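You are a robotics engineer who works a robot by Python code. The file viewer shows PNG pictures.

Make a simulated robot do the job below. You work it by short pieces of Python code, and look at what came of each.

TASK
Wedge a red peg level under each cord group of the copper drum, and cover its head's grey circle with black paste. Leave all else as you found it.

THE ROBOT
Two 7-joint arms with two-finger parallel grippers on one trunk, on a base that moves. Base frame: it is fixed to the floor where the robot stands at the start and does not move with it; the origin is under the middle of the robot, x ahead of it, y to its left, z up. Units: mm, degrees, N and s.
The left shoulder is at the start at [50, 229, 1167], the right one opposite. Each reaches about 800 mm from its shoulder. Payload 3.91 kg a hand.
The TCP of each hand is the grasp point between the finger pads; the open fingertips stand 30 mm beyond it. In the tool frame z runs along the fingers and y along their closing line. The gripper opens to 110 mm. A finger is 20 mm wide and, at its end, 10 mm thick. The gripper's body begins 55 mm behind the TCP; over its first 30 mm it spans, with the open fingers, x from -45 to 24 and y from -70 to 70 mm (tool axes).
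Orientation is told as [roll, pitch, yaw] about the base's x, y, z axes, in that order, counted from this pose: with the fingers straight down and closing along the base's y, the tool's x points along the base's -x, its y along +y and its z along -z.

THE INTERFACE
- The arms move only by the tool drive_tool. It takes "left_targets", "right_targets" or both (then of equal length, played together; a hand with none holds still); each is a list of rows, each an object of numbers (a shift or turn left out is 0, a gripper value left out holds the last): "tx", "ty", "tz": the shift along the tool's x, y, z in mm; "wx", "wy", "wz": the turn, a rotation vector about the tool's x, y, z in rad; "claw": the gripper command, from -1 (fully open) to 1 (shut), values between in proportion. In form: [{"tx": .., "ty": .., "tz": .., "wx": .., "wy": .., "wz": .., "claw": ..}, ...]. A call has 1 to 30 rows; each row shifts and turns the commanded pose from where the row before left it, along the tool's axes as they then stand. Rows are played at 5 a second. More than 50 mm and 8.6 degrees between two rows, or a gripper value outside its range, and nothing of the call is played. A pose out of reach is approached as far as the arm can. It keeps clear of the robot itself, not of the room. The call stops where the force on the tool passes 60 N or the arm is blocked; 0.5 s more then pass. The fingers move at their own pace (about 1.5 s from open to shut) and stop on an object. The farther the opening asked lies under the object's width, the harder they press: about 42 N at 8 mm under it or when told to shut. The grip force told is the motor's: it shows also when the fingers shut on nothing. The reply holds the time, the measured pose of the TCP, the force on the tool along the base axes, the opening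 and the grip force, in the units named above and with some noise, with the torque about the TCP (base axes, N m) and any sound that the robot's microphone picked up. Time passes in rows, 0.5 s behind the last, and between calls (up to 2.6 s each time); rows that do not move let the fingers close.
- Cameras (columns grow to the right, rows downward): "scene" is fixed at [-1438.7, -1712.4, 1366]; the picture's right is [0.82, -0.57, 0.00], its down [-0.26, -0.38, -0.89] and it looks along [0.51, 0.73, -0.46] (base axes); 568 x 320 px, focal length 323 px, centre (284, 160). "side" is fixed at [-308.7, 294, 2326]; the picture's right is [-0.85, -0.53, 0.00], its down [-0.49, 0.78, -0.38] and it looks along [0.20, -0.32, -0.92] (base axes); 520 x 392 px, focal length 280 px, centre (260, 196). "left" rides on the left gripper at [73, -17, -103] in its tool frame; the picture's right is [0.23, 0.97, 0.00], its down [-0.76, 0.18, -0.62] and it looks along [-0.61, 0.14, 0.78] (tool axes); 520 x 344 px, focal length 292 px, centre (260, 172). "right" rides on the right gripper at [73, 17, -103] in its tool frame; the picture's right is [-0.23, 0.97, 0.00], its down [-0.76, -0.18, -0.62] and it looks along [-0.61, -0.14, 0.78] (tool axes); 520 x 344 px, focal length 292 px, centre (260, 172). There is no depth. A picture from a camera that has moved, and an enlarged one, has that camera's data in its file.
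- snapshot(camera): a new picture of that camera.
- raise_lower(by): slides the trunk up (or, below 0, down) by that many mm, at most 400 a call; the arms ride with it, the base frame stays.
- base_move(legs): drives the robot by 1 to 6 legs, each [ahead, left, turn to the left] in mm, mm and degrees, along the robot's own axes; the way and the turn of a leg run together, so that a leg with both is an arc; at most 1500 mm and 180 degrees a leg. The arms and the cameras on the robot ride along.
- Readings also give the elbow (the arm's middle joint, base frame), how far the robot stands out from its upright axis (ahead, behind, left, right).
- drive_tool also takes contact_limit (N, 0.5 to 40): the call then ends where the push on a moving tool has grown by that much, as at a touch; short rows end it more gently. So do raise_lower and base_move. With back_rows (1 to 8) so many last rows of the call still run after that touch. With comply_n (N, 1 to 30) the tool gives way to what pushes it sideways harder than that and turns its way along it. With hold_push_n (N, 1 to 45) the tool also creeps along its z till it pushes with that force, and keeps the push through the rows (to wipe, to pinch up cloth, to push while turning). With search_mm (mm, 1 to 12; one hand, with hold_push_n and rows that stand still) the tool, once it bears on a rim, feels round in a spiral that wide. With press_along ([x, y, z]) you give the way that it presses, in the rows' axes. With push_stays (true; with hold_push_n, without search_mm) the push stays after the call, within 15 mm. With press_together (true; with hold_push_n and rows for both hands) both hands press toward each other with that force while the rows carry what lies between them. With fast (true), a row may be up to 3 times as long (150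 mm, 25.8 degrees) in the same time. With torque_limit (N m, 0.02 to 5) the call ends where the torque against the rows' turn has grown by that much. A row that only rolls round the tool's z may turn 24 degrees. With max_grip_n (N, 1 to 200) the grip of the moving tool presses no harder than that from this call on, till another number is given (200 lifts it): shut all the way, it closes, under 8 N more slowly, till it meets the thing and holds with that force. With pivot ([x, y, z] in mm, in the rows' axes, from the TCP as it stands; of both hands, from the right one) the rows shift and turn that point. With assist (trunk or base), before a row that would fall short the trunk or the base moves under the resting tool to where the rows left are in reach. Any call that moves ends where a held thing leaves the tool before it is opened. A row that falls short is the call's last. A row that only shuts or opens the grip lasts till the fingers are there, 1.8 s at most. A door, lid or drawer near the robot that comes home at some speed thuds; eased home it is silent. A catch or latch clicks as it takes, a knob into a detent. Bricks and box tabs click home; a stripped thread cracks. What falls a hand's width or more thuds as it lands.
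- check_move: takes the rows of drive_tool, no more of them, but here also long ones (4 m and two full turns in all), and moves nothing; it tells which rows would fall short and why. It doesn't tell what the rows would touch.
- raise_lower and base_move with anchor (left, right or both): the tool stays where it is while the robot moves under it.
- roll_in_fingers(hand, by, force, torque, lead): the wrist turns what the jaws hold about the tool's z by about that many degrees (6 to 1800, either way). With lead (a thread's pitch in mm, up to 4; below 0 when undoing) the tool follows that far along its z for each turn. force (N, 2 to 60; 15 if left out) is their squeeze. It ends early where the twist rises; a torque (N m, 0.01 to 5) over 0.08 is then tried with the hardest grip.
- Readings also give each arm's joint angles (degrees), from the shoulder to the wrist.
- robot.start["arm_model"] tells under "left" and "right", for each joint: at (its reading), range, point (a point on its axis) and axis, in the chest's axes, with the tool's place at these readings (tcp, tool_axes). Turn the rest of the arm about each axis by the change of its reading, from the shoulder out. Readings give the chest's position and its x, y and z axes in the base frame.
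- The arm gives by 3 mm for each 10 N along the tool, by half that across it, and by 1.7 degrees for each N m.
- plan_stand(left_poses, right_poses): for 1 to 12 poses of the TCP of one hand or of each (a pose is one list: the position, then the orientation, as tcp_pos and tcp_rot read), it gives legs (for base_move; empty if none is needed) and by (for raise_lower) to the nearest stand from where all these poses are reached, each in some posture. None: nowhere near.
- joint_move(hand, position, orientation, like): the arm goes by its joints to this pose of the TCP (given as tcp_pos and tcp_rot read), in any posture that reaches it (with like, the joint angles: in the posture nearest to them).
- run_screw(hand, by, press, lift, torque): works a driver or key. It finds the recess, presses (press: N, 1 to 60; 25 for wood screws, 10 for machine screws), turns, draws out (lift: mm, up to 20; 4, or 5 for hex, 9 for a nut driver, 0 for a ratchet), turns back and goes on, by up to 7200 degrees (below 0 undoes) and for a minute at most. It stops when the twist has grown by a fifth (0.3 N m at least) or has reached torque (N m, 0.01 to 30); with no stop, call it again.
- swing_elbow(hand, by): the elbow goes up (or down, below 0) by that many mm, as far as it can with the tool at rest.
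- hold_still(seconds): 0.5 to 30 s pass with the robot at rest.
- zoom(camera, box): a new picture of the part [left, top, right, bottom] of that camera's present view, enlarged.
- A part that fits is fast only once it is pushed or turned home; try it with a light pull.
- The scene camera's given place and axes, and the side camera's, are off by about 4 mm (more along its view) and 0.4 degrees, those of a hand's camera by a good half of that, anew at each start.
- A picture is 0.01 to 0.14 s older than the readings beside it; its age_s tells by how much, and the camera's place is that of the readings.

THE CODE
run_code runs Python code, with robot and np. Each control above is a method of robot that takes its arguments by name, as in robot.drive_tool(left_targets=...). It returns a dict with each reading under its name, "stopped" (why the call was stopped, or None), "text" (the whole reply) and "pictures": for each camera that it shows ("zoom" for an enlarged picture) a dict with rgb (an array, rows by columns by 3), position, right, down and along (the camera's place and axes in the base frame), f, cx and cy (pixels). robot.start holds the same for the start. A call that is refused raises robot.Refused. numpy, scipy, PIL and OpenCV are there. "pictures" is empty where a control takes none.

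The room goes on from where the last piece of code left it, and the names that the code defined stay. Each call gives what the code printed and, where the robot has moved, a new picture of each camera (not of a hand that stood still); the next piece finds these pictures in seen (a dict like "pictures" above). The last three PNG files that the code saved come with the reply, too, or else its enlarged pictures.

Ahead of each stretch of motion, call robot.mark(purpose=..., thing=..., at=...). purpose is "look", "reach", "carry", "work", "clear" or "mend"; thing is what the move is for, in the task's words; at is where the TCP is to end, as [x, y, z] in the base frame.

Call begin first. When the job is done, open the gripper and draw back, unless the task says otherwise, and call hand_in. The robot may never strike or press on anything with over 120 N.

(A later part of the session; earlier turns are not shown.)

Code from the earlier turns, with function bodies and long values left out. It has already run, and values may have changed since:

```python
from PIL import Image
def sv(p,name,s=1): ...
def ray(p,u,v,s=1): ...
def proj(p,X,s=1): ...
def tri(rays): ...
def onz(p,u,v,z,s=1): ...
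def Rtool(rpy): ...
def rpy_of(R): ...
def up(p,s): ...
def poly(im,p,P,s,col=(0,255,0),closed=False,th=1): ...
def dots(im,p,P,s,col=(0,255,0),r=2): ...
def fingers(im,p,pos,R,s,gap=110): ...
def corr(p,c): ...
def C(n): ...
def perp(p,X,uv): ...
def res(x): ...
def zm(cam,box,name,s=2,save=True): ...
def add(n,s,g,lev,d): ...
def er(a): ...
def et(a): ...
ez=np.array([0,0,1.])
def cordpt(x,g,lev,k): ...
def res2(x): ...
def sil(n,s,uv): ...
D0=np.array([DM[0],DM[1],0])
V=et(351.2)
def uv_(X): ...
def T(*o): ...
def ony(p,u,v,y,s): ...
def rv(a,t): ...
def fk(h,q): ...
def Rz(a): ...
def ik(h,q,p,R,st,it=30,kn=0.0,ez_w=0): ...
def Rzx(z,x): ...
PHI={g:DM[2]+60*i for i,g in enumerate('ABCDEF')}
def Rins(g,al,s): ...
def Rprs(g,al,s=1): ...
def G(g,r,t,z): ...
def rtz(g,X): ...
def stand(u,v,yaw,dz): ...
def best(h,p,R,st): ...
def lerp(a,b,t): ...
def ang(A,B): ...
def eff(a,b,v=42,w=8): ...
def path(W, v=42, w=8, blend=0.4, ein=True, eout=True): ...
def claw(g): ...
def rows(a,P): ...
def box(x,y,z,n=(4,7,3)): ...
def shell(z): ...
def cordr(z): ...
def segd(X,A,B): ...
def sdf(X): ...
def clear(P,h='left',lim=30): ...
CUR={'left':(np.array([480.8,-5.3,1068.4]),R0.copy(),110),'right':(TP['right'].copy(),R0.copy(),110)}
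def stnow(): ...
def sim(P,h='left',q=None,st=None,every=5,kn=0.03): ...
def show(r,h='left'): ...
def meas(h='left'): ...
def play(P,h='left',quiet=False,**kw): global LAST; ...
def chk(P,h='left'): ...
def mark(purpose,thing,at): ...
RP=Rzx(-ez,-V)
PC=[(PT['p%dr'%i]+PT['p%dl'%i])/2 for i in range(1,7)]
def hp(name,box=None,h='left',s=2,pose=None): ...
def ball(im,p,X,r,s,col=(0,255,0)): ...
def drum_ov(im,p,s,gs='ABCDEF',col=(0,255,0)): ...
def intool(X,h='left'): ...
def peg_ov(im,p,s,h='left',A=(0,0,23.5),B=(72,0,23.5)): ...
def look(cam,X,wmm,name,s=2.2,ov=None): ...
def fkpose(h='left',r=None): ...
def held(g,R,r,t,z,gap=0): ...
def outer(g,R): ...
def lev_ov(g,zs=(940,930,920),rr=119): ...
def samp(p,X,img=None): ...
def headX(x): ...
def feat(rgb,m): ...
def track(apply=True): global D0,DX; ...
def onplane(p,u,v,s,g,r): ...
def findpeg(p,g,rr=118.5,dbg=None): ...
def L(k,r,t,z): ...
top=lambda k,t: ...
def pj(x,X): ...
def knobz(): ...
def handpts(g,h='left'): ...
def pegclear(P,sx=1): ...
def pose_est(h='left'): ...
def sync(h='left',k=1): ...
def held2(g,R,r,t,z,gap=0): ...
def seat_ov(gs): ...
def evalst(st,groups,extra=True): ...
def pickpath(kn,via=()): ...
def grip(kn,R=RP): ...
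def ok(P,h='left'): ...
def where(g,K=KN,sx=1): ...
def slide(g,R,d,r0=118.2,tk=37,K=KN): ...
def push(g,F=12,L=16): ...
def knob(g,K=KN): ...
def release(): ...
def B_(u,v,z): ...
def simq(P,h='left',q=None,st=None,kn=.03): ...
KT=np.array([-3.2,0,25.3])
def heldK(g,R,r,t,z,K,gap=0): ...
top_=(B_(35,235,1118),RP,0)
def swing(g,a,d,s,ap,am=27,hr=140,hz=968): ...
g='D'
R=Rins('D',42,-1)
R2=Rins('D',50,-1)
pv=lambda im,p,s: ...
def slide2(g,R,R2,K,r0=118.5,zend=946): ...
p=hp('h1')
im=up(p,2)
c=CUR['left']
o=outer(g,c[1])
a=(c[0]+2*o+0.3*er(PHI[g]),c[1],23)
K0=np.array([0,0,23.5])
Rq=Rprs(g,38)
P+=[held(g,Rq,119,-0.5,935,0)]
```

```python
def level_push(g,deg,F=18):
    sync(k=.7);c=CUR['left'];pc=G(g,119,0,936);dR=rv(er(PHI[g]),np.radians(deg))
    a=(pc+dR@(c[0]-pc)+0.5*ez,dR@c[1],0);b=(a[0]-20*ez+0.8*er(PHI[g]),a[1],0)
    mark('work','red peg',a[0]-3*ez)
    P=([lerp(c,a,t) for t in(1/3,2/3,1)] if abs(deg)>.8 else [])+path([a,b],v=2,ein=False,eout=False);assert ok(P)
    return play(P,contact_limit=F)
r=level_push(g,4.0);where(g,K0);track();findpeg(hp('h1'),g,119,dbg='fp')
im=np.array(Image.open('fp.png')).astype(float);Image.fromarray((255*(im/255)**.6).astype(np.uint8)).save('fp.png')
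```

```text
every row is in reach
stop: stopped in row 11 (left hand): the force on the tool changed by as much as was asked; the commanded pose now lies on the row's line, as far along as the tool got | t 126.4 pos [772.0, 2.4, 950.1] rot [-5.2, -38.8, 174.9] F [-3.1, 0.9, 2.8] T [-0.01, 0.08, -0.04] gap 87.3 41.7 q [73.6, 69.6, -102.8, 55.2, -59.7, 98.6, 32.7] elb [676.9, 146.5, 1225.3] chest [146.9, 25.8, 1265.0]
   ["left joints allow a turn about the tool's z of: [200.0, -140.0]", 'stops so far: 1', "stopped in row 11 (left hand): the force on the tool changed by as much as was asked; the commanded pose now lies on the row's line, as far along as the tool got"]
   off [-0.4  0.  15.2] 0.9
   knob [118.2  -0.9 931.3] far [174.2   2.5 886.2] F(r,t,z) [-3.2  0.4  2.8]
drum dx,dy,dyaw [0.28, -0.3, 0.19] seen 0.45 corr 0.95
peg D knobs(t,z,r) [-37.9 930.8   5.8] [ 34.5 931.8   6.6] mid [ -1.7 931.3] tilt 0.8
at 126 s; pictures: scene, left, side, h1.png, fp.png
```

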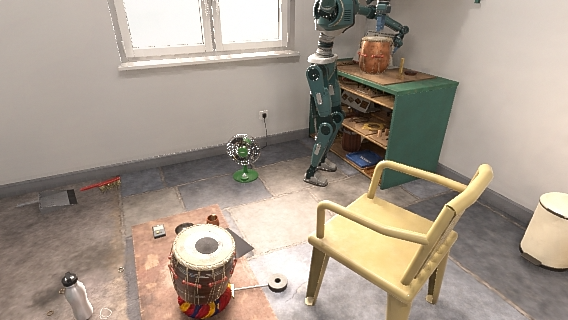

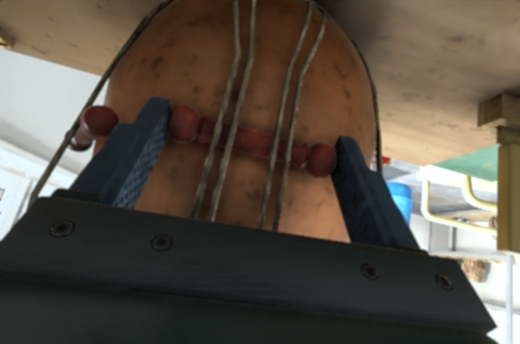

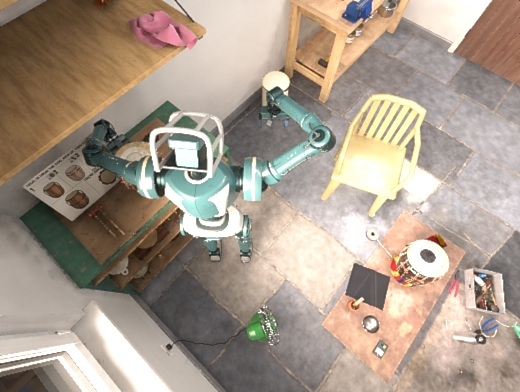

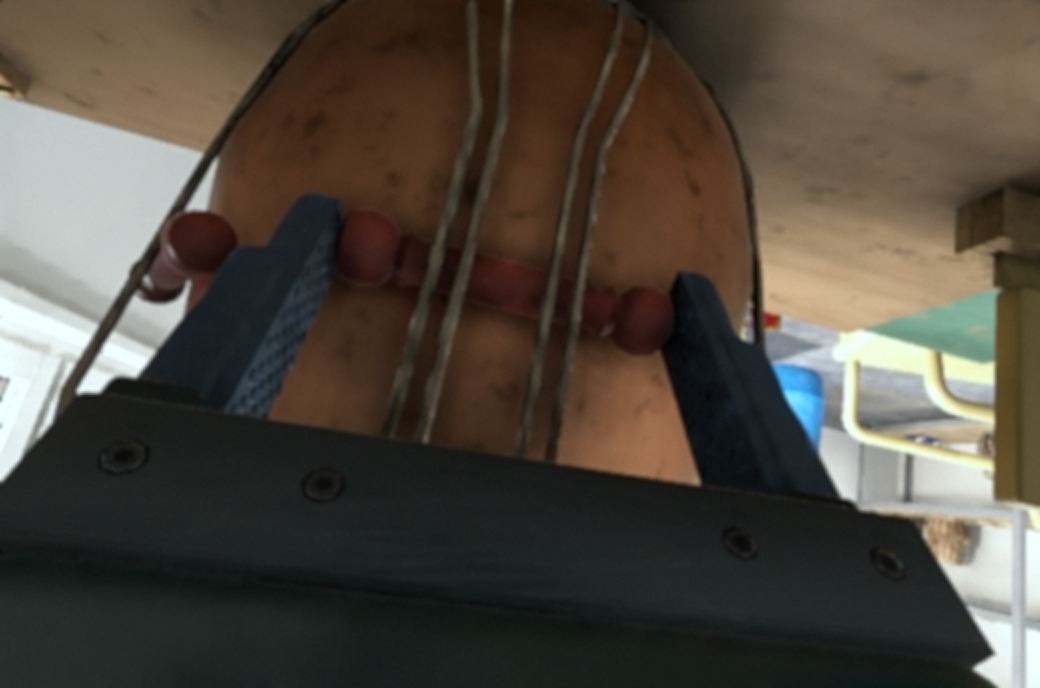

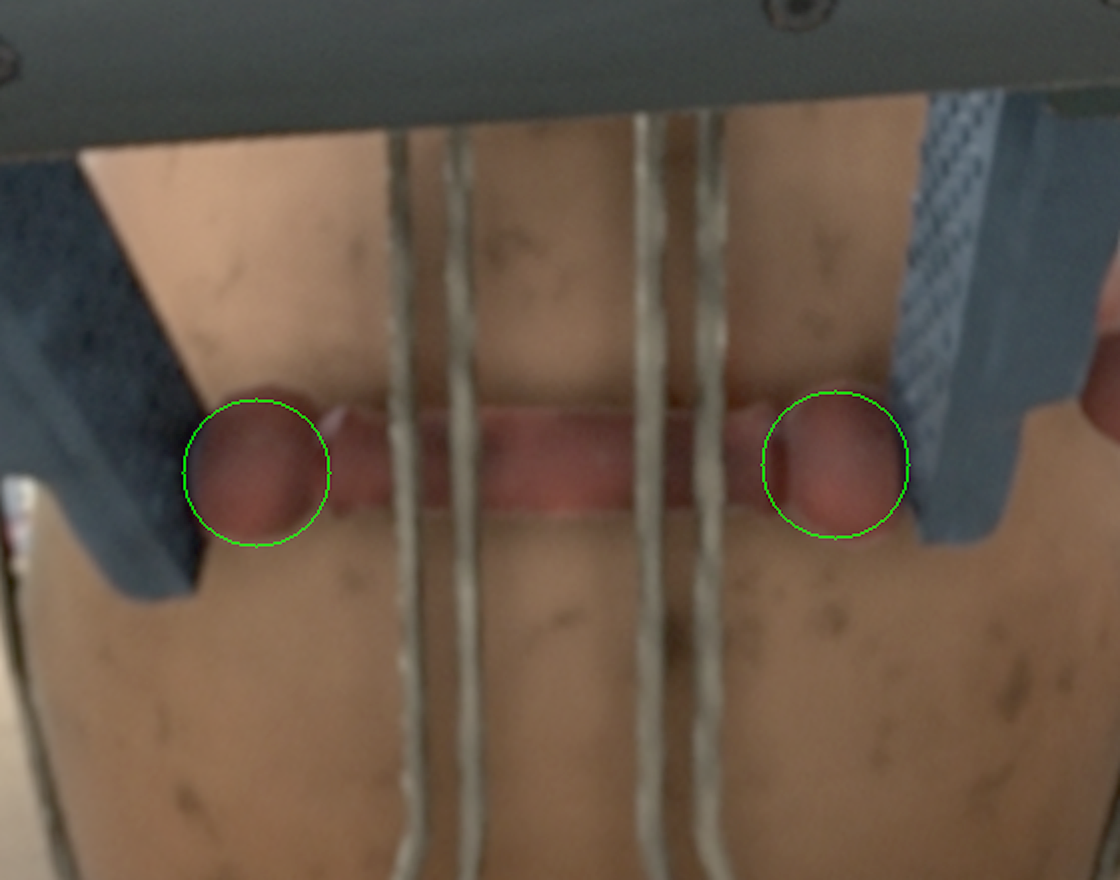

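```python
c=CUR['left'];mark('clear','red peg',held('D',Rprs('D',28),165,0,1005)[0])
r=play([(c[0],c[1],106)]);sync();findpeg(hp('h1'),g,119,dbg='fp')
im=np.array(Image.open('fp.png')).astype(float);Image.fromarray((255*(im/255)**.6).astype(np.uint8)).save('fp.png')
k6=PC[5]-40*V;a=CUR['left']
P4=path([a,held('D',Rprs('D',28),162,-3,1005,106),(B_(160,45,1118),lerp(a,top_,.4)[1],60),(B_(95,270,1060),RP,32),(k6+70*ez,RP,32),(k6+25*ez,RP,32)]);print(clear(P4));q=sim(P4,every=3)
R=Rins('C',50,-1);R2=Rins('C',54,-1);pre=heldK('C',R,118,-112,995,KT);a=P4[-1]
P5=path([a,(k6+90*ez,RP,0),(B_(75,225,1115),RP,0),(B_(20,-20,1120),lerp(a,pre,.3)[1],0),heldK('C',lerp(a,pre,.8)[1],132,-124,1090,KT),pre]);print(clear(P5),pegclear(P5,-1));q=sim(P5,q=q,every=3)
ok(P4);ok(P4+P5)
```

```text
stop: None | t 127.4 pos [772.0, 2.5, 950.0] rot [-5.2, -38.7, 175.0] F [-0.3, -0.7, -0.8] T [0.0, -0.03, -0.01] gap 106.3 0.1 q [73.6, 69.7, -102.8, 55.3, -59.7, 98.5, 32.8] elb [676.9, 146.5, 1225.3] chest [149.0, 26.4, 1266.4]
   ['left_mean force: [0.28, 0.42, 0.41]', 'right_mean force: [0.35, -0.41, 0.17]', "left joints allow a turn about the tool's z of: [200.0, -140.0]", 'stops so far: 1']
   off [ 0.   0.1 -0.1] 0.1
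peg D knobs(t,z,r) [-37.8 933.7   6.8] [ 35.6 933.9   7.3] mid [ -1.1 933.8] tilt 0.1
{('fing', 'shell'): (15.7, 0), ('body', 'shell'): (29.6, 0), ('body', 'cord'): (22.2, 0), ('cam', 'sheet'): (8.6, 0), ('fing', 'cord'): (19.0, 3), ('fing', 'board'): (14.4, 20)}
   2 [ 84.9  76.8 -97.6  62.4 -69.6 102.4  32.5] e0 elb [ 673.   174.2 1255.7] clr 85
   5 [ 92.8  82.8 -94.   71.1 -79.2 112.9  14. ] e0 elb [ 664.   204.6 1267.9] clr 103
   8 [ 93.1  96.3 -89.9  84.9 -87.3 112.1  -9.2] e0 elb [ 631.4  270.  1265.7] clr 146
   11 [ 87.  114.6 -88.   95.3 -90.4  98.7 -39. ] e0 elb [ 564.8  343.  1273. ] clr 188
   14 [ 86.1 128.1 -99.2  94.1 -88.8  78.2 -72.3] e0 elb [ 502.8  381.3 1275.2] clr 185
   17 [  91.4  122.6 -123.2   83.3  -86.7   58.1  -79.4] e0 elb [ 526.4  368.8 1251.7] clr 140
   20 [ 101.5  116.5 -143.    73.6  -81.9   47.7  -83. ] e0 elb [ 552.8  348.8 1225.2] clr 110
{('fing', 'board'): (25.6, 0), ('fing', 'shell'): (27.7, 15), ('fing', 'cord'): (20.2, 21)} {'board': (22.8, 0), 'shell': (10.7, 19), 'cord': (12.1, 19)}
   2 [  86.4  121.4 -122.2   84.   -83.5   55.2  -79.4] e0 elb [ 531.9  366.  1265. ] clr 140
   5 [ 73.8 129.4 -96.3  99.5 -82.5  69.8 -71.2] e0 elb [ 499.7  378.7 1315. ] clr 175
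   8 [ 65.8 128.8 -75.3 111.4 -77.5  83.8 -59.5] e0 elb [ 507.7  367.9 1344.5] clr 205
   11 [ 56.2 112.5 -58.4 118.8 -74.8  94.1 -42.1] e0 elb [ 583.   317.7 1332.3] clr 199
   14 [ 56.5  79.4 -48.  113.2 -75.7 115.  -27.5] e12 elb [ 665.6  195.9 1238.1] clr 142
   15 [ 68.8  70.5 -61.5 108.2 -73.2 115.  -27.3] e26 elb [ 676.7  146.6 1232. ] clr 127
   16 [ 80.2  62.8 -76.5 102.3 -69.  115.  -30.1] e22 elb [ 681.4  100.4 1244.1] clr 138
   17 [ 87.6  55.1 -88.9  95.9 -64.9 115.  -35.6] e13 elb [ 679.1   56.9 1258.7] clr 151
   18 [ 89.4  48.9 -97.5  90.2 -63.1 115.  -43.6] e6 elb [ 672.7   24.1 1261.7] clr 139
   20 [  85.6   44.6 -105.1   84.6  -65.6  113.4  -55.8] e0 elb [ 665.8    3.2 1243.3] clr 100
   21 [  85.2   43.5 -107.3   83.2  -65.7  112.6  -58.4] e0 elb [ 663.8   -2.1 1240.7] clr 93
every row is in reach
every row is in reach
at 128 s; pictures: scene, left, side, h1.png, fp.png
```

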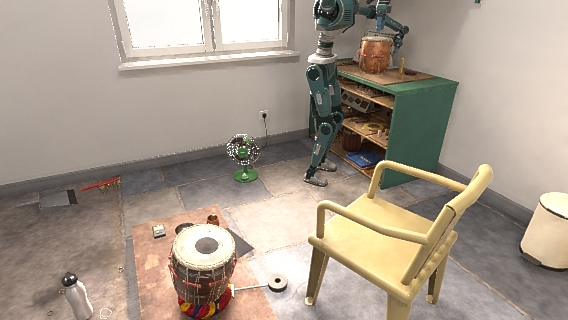

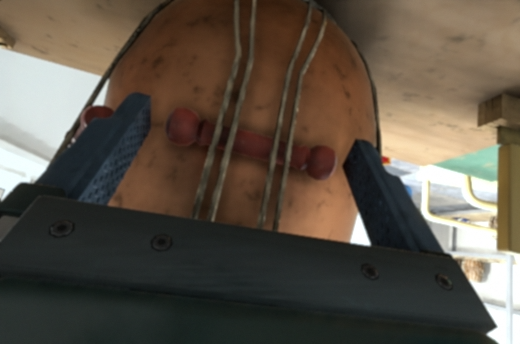

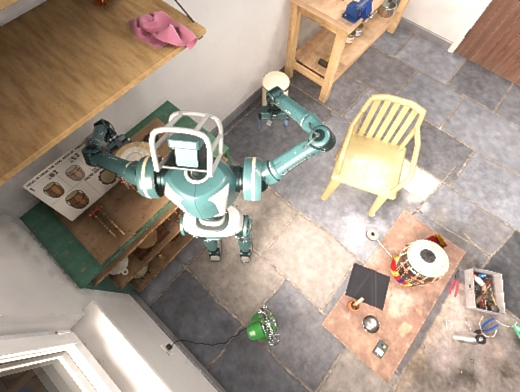

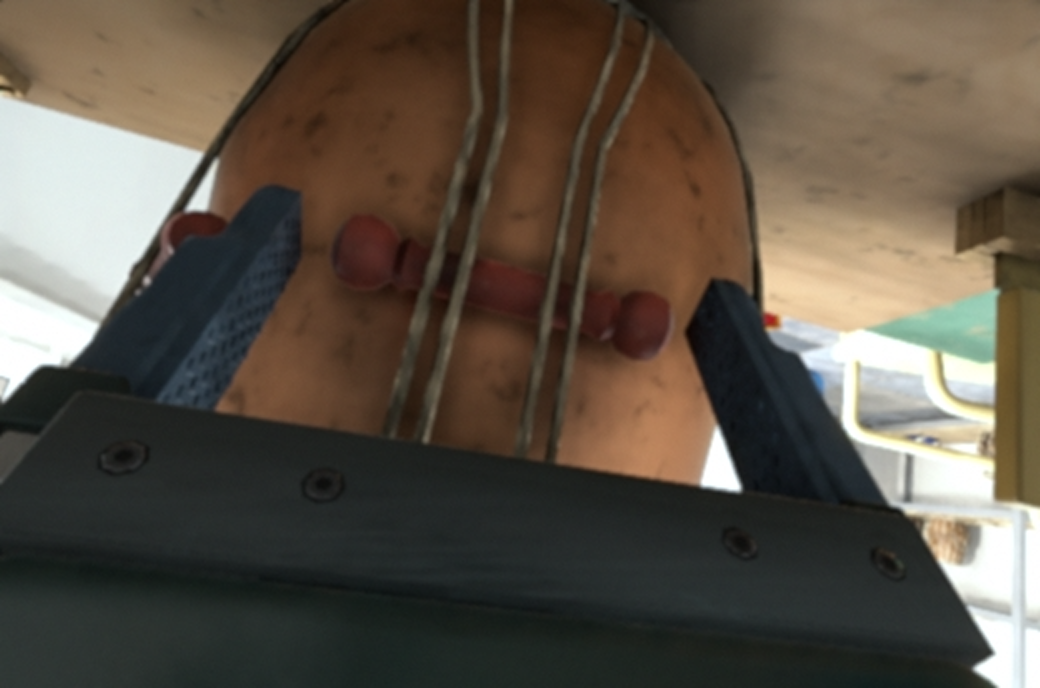

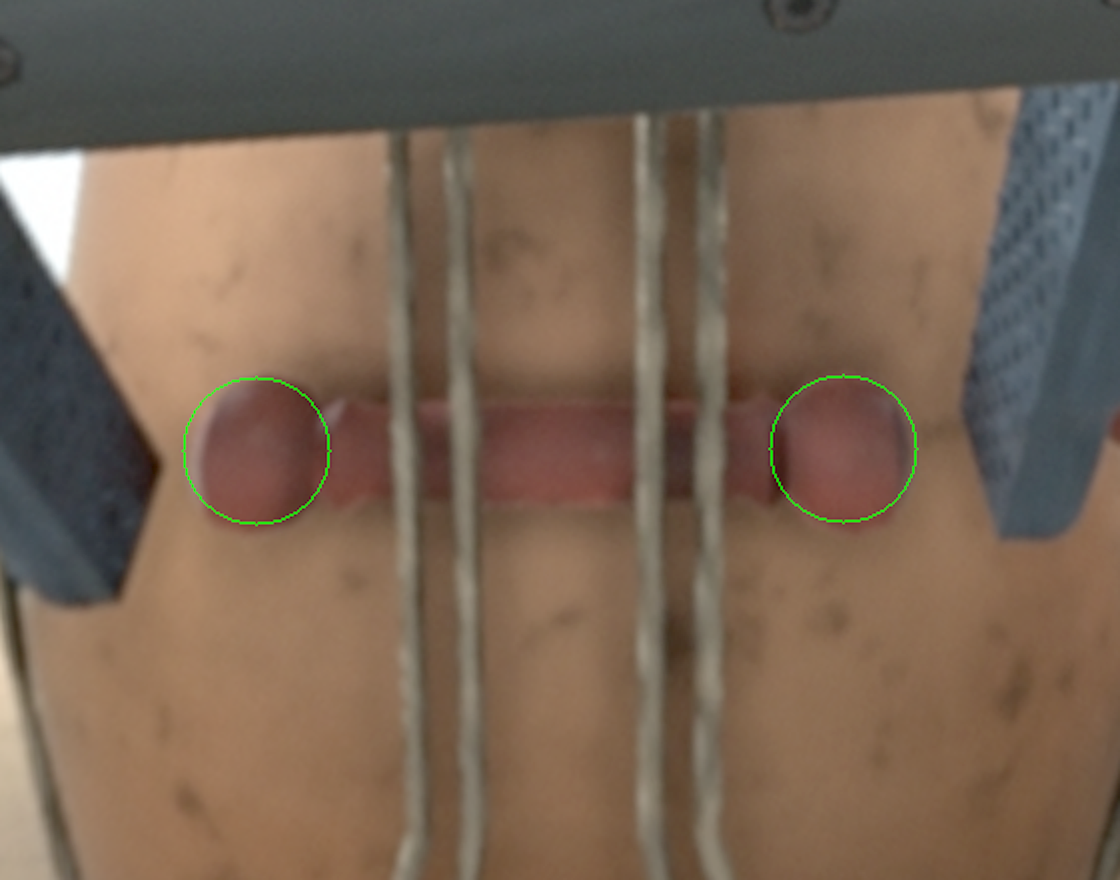

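```python
mark('reach','red peg',k6+25*ez)
r=play(P4)
if not r['stopped']: r=grip(k6)
print(intool(PC[5]-36*V),intool(PC[5]+36*V))
p=hp('h1');im=up(p,2);peg_ov(im,p,2,A=KT,B=KT-[72,0,0]);Image.fromarray(im).save('h1.png');track()
g='C';a=CUR['left']
for al,al2 in((50,56),(50,62)):
    R=Rins('C',al,-1);R2=Rins('C',al2,-1);pre=heldK('C',R,118,-112,995,KT)
    P5=path([a,(k6+90*ez,RP,0),(B_(75,225,1115),RP,0),(B_(20,-20,1120),lerp(a,pre,.12)[1],0),heldK('C',lerp(a,pre,.62)[1],136,-126,1092,KT),pre],v=40);print(clear(P5),pegclear(P5,-1));q=simq(P5)
    P6=path([pre,heldK('C',R,118,-40,995,KT)+(.1,),heldK('C',R2,119.3,-40,933,KT)],v=25);print(clear(P6));simq(P6,q=q)
    ok(P5);ok(P5+P6+[heldK('C',R2,119.3,-40,920,KT)])
```

```text
stop: None | t 132.4 pos [779.0, 305.2, 834.1] rot [-0.6, 0.1, 80.8] F [0.9, -0.7, 1.4] T [-0.03, 0.03, 0.02] gap 32.0 0.1 q [117.3, 125.6, -139.5, 72.8, -98.4, 59.8, -83.9] elb [521.1, 357.6, 1174.3] chest [148.9, 26.4, 1266.2]
   ["left joints allow a turn about the tool's z of: [80.0, -270.0]", 'stops so far: 1']
   off [ 5.3 -1.6 -1.3] 0.7
  grip err [-4.9  0.9  1.2]
stop: None | t 133.3 pos [773.8, 307.1, 835.5] rot [-0.4, -0.1, 81.1] F [1.8, -0.4, 0.5] T [0.0, -0.01, 0.0] gap 17.2 41.8 q [116.3, 126.0, -138.9, 73.9, -98.6, 60.0, -82.8] elb [519.3, 360.6, 1176.9] chest [149.0, 26.3, 1266.2]
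   ["left joints allow a turn about the tool's z of: [90.0, -270.0]", 'stops so far: 1']
   off [0.1 0.3 0.1] 0.4
[-3.8  0.2 25.1] [-75.8   0.3  25.2]
drum dx,dy,dyaw [0.32, -0.33, 0.21] seen 0.77 corr 0.94
{('fing', 'cord'): (20.2, 23)} {'board': (27.3, 0), 'shell': (7.5, 20), 'cord': (13.3, 20)}
   n 24 err 5 margins [54. 16.  8. 21. 65.  0. 89.] rate [ 6. 10.  8.  6.  3.  6.  9.]
{('fing', 'cord'): (8.2, 3), ('fing', 'shell'): (-0.5, 7), ('body', 'cord'): (25.7, 7), ('body', 'brush'): (21.3, 7), ('cam', 'brush'): (27.7, 7)}
   n 8 err 0 margins [83. 62. 30. 60. 94.  1. 94.] rate [3. 3. 2. 5. 1. 1. 4.]
every row is in reach
every row is in reach
{('fing', 'cord'): (20.2, 23)} {'board': (27.3, 0), 'shell': (7.5, 20), 'cord': (13.3, 20)}
   n 24 err 5 margins [54. 16.  8. 21. 65.  0. 89.] rate [ 6. 10.  8.  6.  3.  6.  9.]
{('fing', 'cord'): (8.2, 3), ('fing', 'shell'): (1.0, 7), ('body', 'brush'): (20.1, 7), ('cam', 'brush'): (15.7, 7)}
   n 8 err 4 margins [83. 57. 25. 52. 94.  0. 90.] rate [3. 4. 3. 7. 1. 0. 4.]
every row is in reach
every row is in reach
at 133 s; pictures: scene, left, side, h1.png
```

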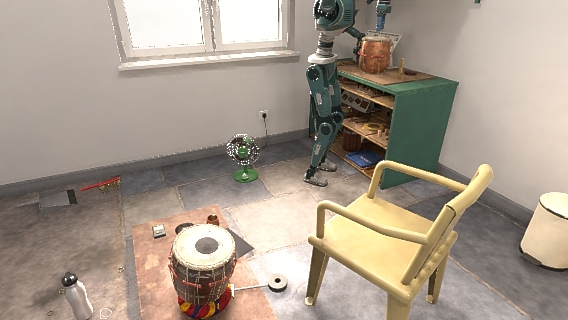

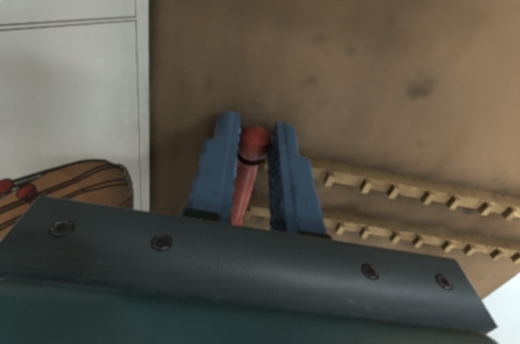

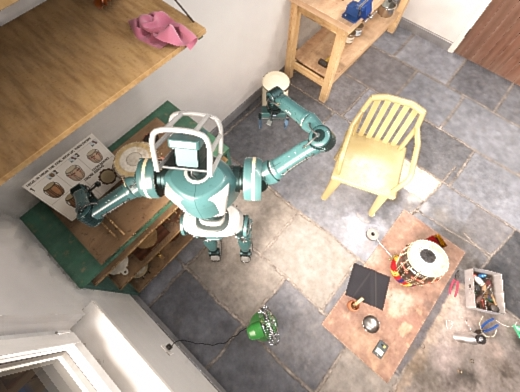

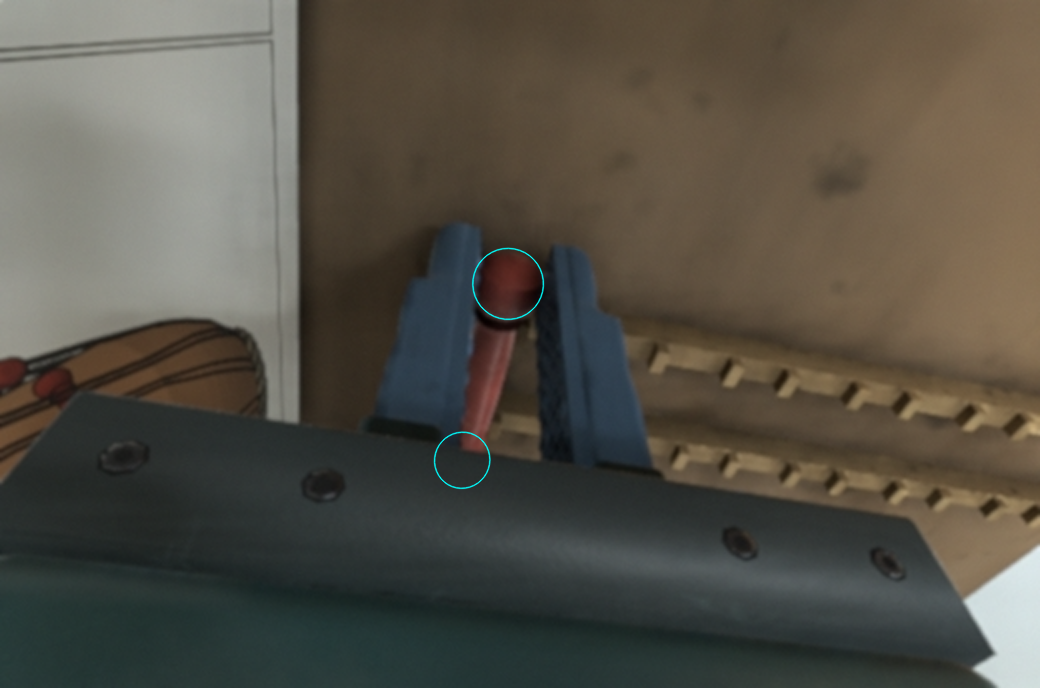

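```python
KT=np.array([-3.5,0,25.2]);R=Rins('C',52,-1);pre=heldK('C',R,119,-114,996,KT)
P5=path([a,(k6+90*ez,RP,0),(B_(75,225,1115),RP,0),(B_(20,-20,1120),lerp(a,pre,.12)[1],0),heldK('C',lerp(a,pre,.62)[1],146,-130,1094,KT),pre],v=40);print(clear(P5),pegclear(P5,-1))
if ok(P5):
    mark('carry','red peg',heldK(g,R,118,-39,995,KT)[0]);r=play(P5);where(g,KT,-1);sync()
    for al2 in(62,64,66,68):
        R2=Rins('C',al2,-1);P6=path([CUR['left'],heldK('C',R,118,-39,995,KT)+(.1,),heldK('C',R2,119.3,-39,945,KT),heldK('C',R2,119.3,-39,933,KT)],v=8);print(al2,clear(P6));ok(P6+[heldK('C',R2,119.3,-39,922,KT)])
pv=lambda im,p,s:(peg_ov(im,p,s,A=KT,B=KT-[72,0,0]),drum_ov(im,p,s,'BC'))
look('scene',G(g,118,-60,980),300,'sv',ov=pv)
```

```text
{('fing', 'cord'): (21.9, 23)} {'board': (27.4, 0), 'shell': (13.7, 20), 'cord': (16.3, 21)}
every row is in reach
stop: None | t 138.6 pos [579.1, -147.7, 1010.5] rot [51.9, 0.2, 21.3] F [-1.1, -0.1, 0.5] T [-0.02, 0.01, -0.01] gap 17.2 42.1 q [90.7, 40.1, -117.3, 81.4, -59.8, 109.4, -61.3] elb [657.3, -19.4, 1260.1] chest [149.0, 26.5, 1266.0]
   ["left joints allow a turn about the tool's z of: [110.0, -240.0]", 'stops so far: 1']
   off [-2.2  0.7 -1. ] 0.2
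   knob [ 117.7 -115.4  995.1] far [117.7 -43.4 994.8] F(r,t,z) [-0.3 -1.1  0.5]
62 {('fing', 'cord'): (7.7, 10), ('fing', 'shell'): (0.7, 19), ('body', 'brush'): (20.8, 19), ('cam', 'brush'): (15.4, 19)}
every row is in reach
64 {('fing', 'cord'): (7.8, 10), ('fing', 'shell'): (1.2, 19), ('body', 'brush'): (20.8, 17), ('cam', 'brush'): (11.5, 19)}
every row is in reach
66 {('fing', 'cord'): (8.0, 10), ('fing', 'shell'): (1.7, 19), ('body', 'brush'): (20.9, 19), ('cam', 'brush'): (7.7, 19)}
every row is in reach
68 {('fing', 'cord'): (8.1, 10), ('fing', 'shell'): (2.3, 19), ('body', 'brush'): (21.0, 19), ('cam', 'brush'): (4.0, 19)}
every row is in reach
at 139 s; pictures: scene, left, side, sv.png
```

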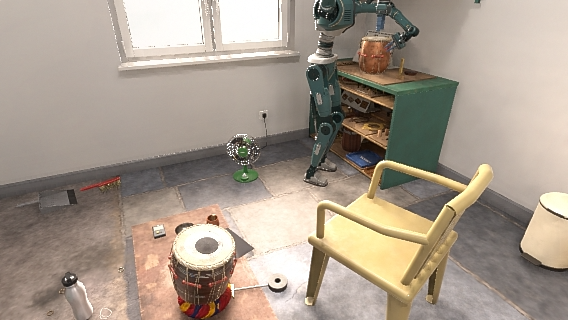

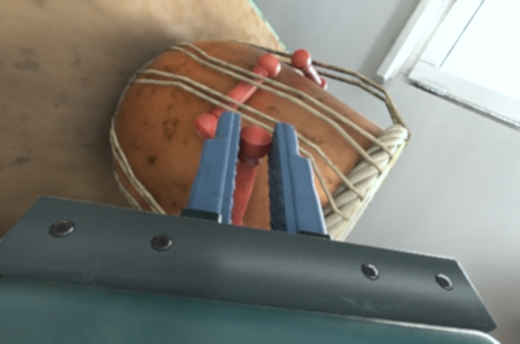

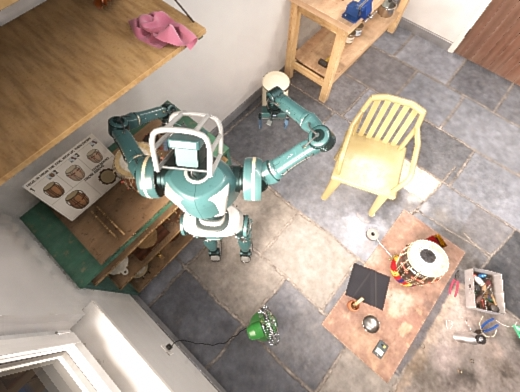

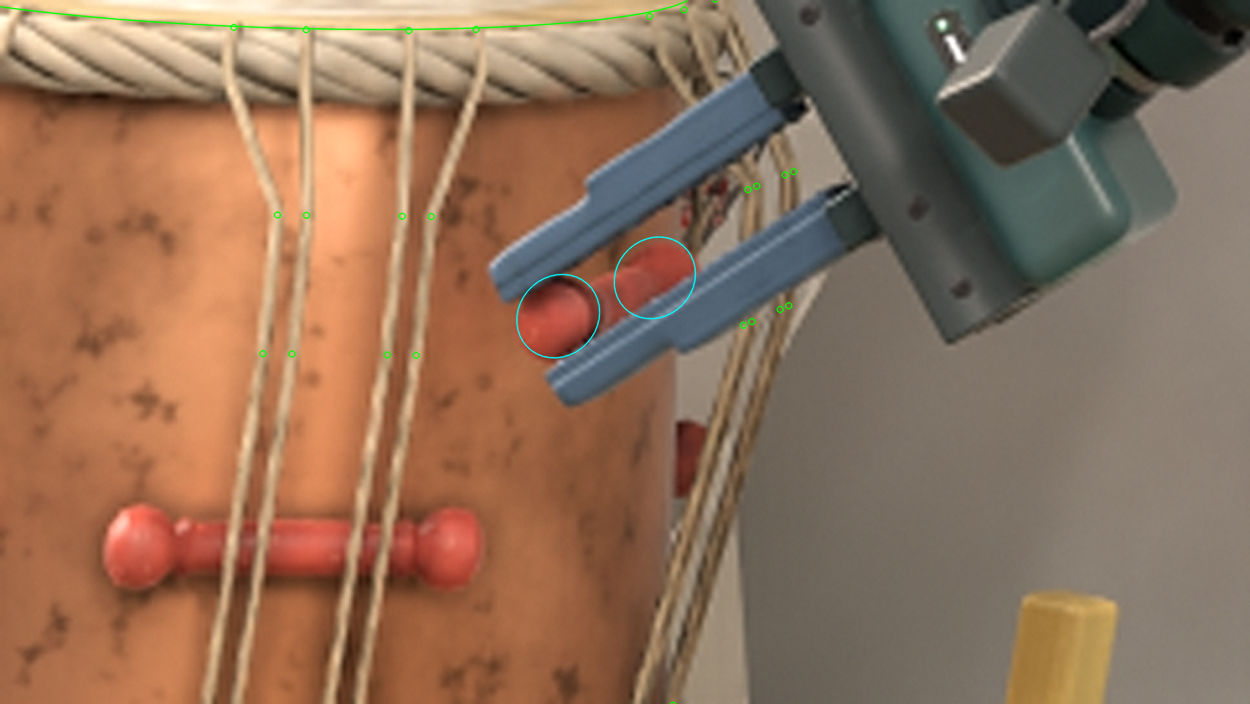

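```python
R2=Rins('C',65,-1);mark('work','red peg',heldK(g,R2,119,-39,933,KT)[0])
P=path([CUR['left'],heldK(g,R,118,-100,995.5,KT),heldK(g,R,118,-39,995,KT)+(.12,),heldK(g,R2,119.4,-39,946,KT)+(.1,),heldK(g,R2,119.4,-39,927,KT)],v=5.2,ein=False,eout=False)
print(len(P),clear(P))
if len(P)<=30 and ok(P):
    r=play(P,contact_limit=4);where(g,KT,-1)
look('scene',G(g,170,-40,960),340,'sv',ov=pv);hp('h1');track()
```

```text
29 {('fing', 'cord'): (7.6, 14), ('fing', 'shell'): (0.9, 28), ('body', 'brush'): (20.8, 25), ('cam', 'brush'): (4.3, 28)}
every row is in reach
stop: stopped in row 29 (left hand): the force on the tool changed by as much as was asked; the commanded pose now lies on the row's line, as far along as the tool got | t 144.9 pos [653.1, -122.0, 944.1] rot [65.0, 0.0, 21.3] F [-0.7, 2.9, -3.1] T [0.0, 0.01, 0.1] gap 17.2 42.3 q [81.4, 29.0, -133.2, 50.2, -57.3, 114.8, -86.5] elb [627.4, -61.1, 1211.0] chest [149.0, 26.6, 1266.7]
   ["left joints allow a turn about the tool's z of: [80.0, -260.0]", 'stops so far: 1', "stopped in row 29 (left hand): the force on the tool changed by as much as was asked; the commanded pose now lies on the row's line, as far along as the tool got"]
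   off [0.7 2.2 6.5] 0.1
   knob [117.9 -37.5 934.1] far [118.   34.5 934.1] F(r,t,z) [-3.   0.4 -3.1]
drum dx,dy,dyaw [0.4, -0.29, 0.31] seen 0.44 corr 0.62
at 145 s; pictures: scene, left, side, sv.png, h1.png
```

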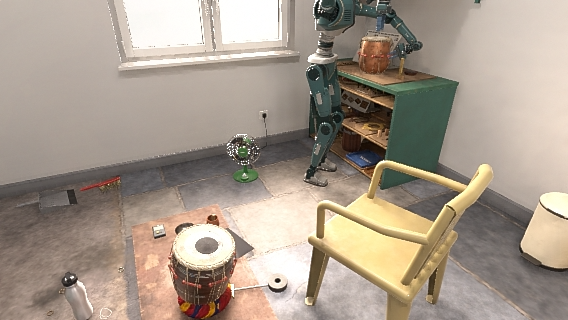

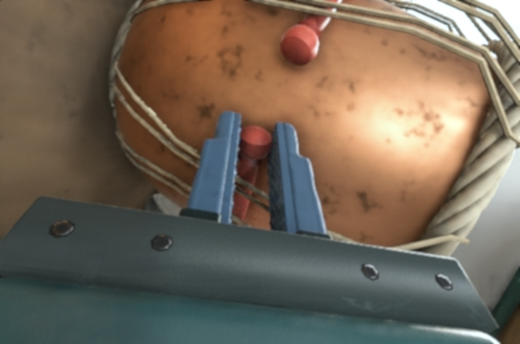

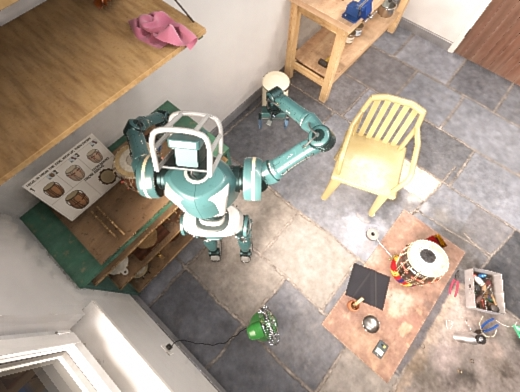

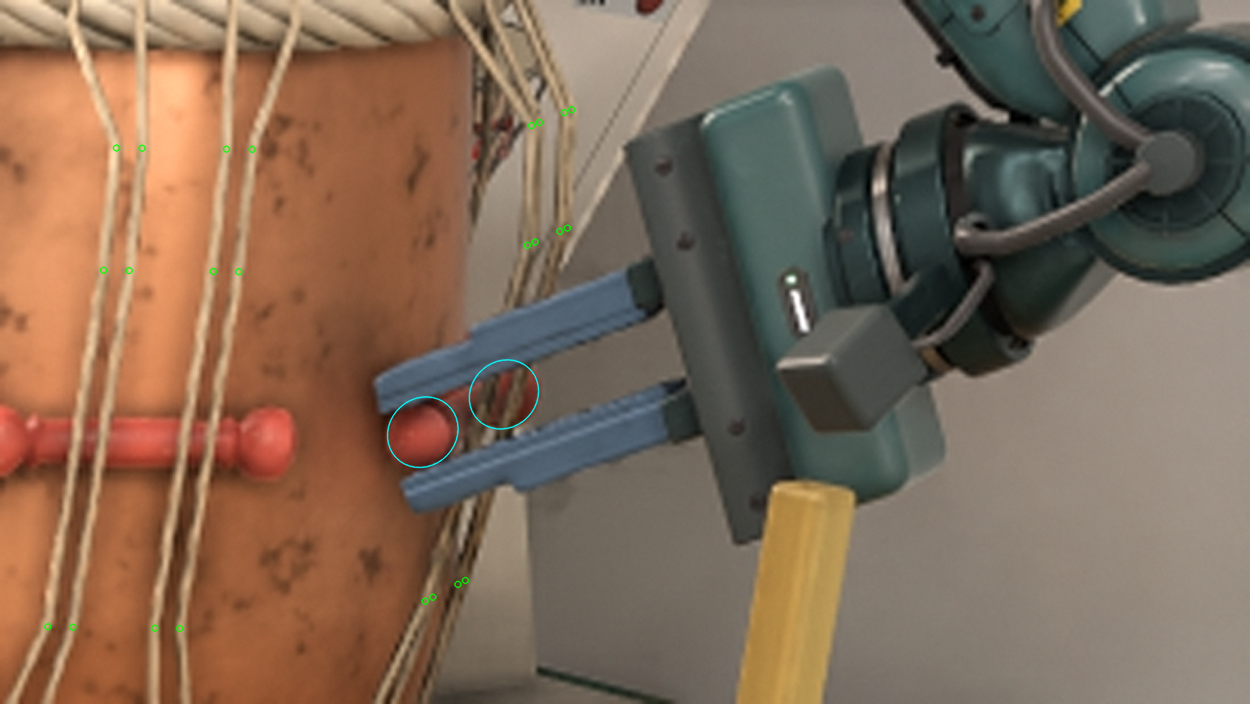

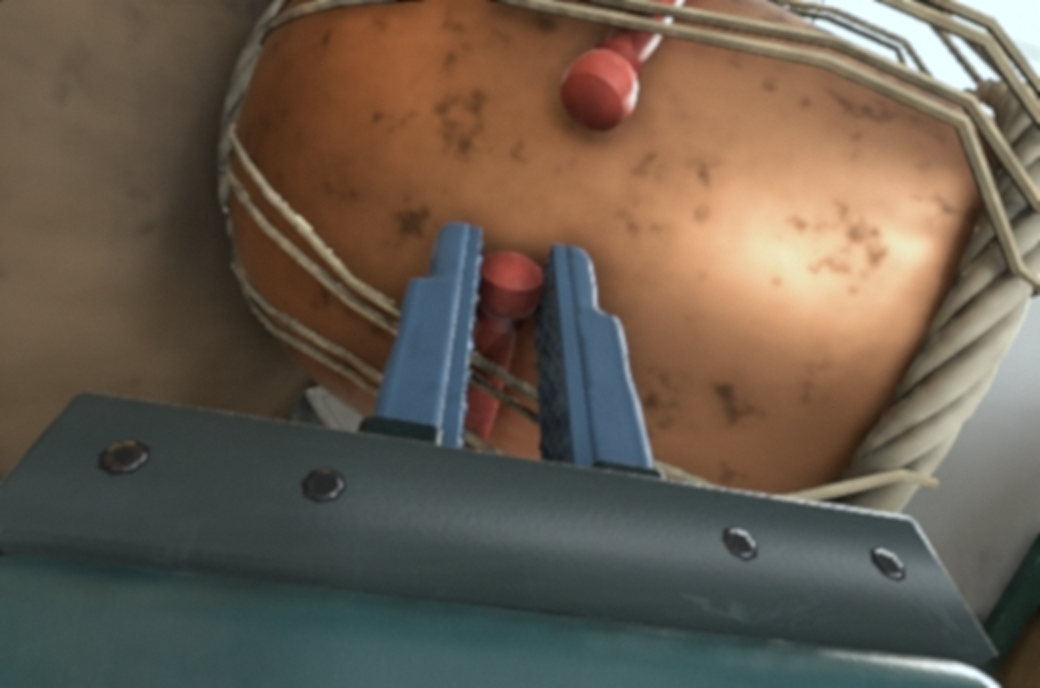

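```python
c=CUR['left'];kc=c[0]+c[1]@KT;R3=Rins('C',63.5,-1)
P=path([c,(kc-R3@KT-16*ez+0.3*er(PHI[g]),R3,0)],v=2,ein=False,eout=False)
if ok(P):
    r=play(P,contact_limit=12);where(g,KT,-1)
    if r['stopped'] and 'changed' in r['stopped']:
        c=CUR['left'];mark('clear','red peg',c[0]-30*et(PHI[g])-20*c[1][:,2]);a=(c[0]+0.8*outer(g,c[1]),c[1],24)
        r=play([a,a,a]);sync();where(g,KT,-1)
look('scene',G(g,140,-20,950),240,'sv',ov=lambda im,p,s:(seat_ov('BC')(im,p,s),drum_ov(im,p,s,'BC')));findpeg(hp('h1'),g,119,dbg='fp');track()
```

```text
every row is in reach
stop: stopped in row 5 (left hand): the force on the tool changed by as much as was asked; the commanded pose now lies on the row's line, as far along as the tool got | t 146.5 pos [653.2, -122.8, 943.0] rot [65.0, -0.3, 21.6] F [-2.8, 1.7, 0.4] T [0.11, -0.16, 0.09] gap 17.6 42.4 q [81.0, 28.9, -133.0, 49.7, -57.5, 114.8, -86.3] elb [627.9, -62.0, 1206.8] chest [148.5, 26.6, 1266.8]
   ["left joints allow a turn about the tool's z of: [80.0, -260.0]", 'stops so far: 1', "stopped in row 5 (left hand): the force on the tool changed by as much as was asked; the commanded pose now lies on the row's line, as far along as the tool got"]
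   off [ 0.1 -0.8 14.3] 1.6
   knob [118.3 -37.6 932.7] far [118.   34.4 933.2] F(r,t,z) [-2.6 -2.   0.4]
stop: None | t 147.4 pos [654.7, -123.4, 943.1] rot [64.2, -0.1, 21.5] F [-0.1, -0.3, 1.2] T [0.0, 0.0, 0.0] gap 24.6 0.0 q [81.3, 29.1, -132.8, 50.1, -57.6, 114.2, -86.2] elb [627.2, -63.4, 1213.7] chest [149.0, 26.4, 1266.9]
   ['left_mean force: [0.09, -0.05, -0.39]', 'right_mean force: [-0.06, -0.12, 0.12]', "left joints allow a turn about the tool's z of: [80.0, -260.0]", 'stops so far: 1']
   off [ 1.4 -0.3  0.8] 0.8
   knob [119.8 -37.  932.4] far [119.6  35.  932.6] F(r,t,z) [ 0.1  0.1 -0.4]
peg C knobs(t,z,r) [-38.8 932.4   9. ] [ 15.4 937.5   1.2] mid [-11.7 934.9] tilt 5.4
drum dx,dy,dyaw [0.39, -0.31, 0.29] seen 0.44 corr 0.62
at 147 s; pictures: scene, left, side, sv.png, h1.png, fp.png
```

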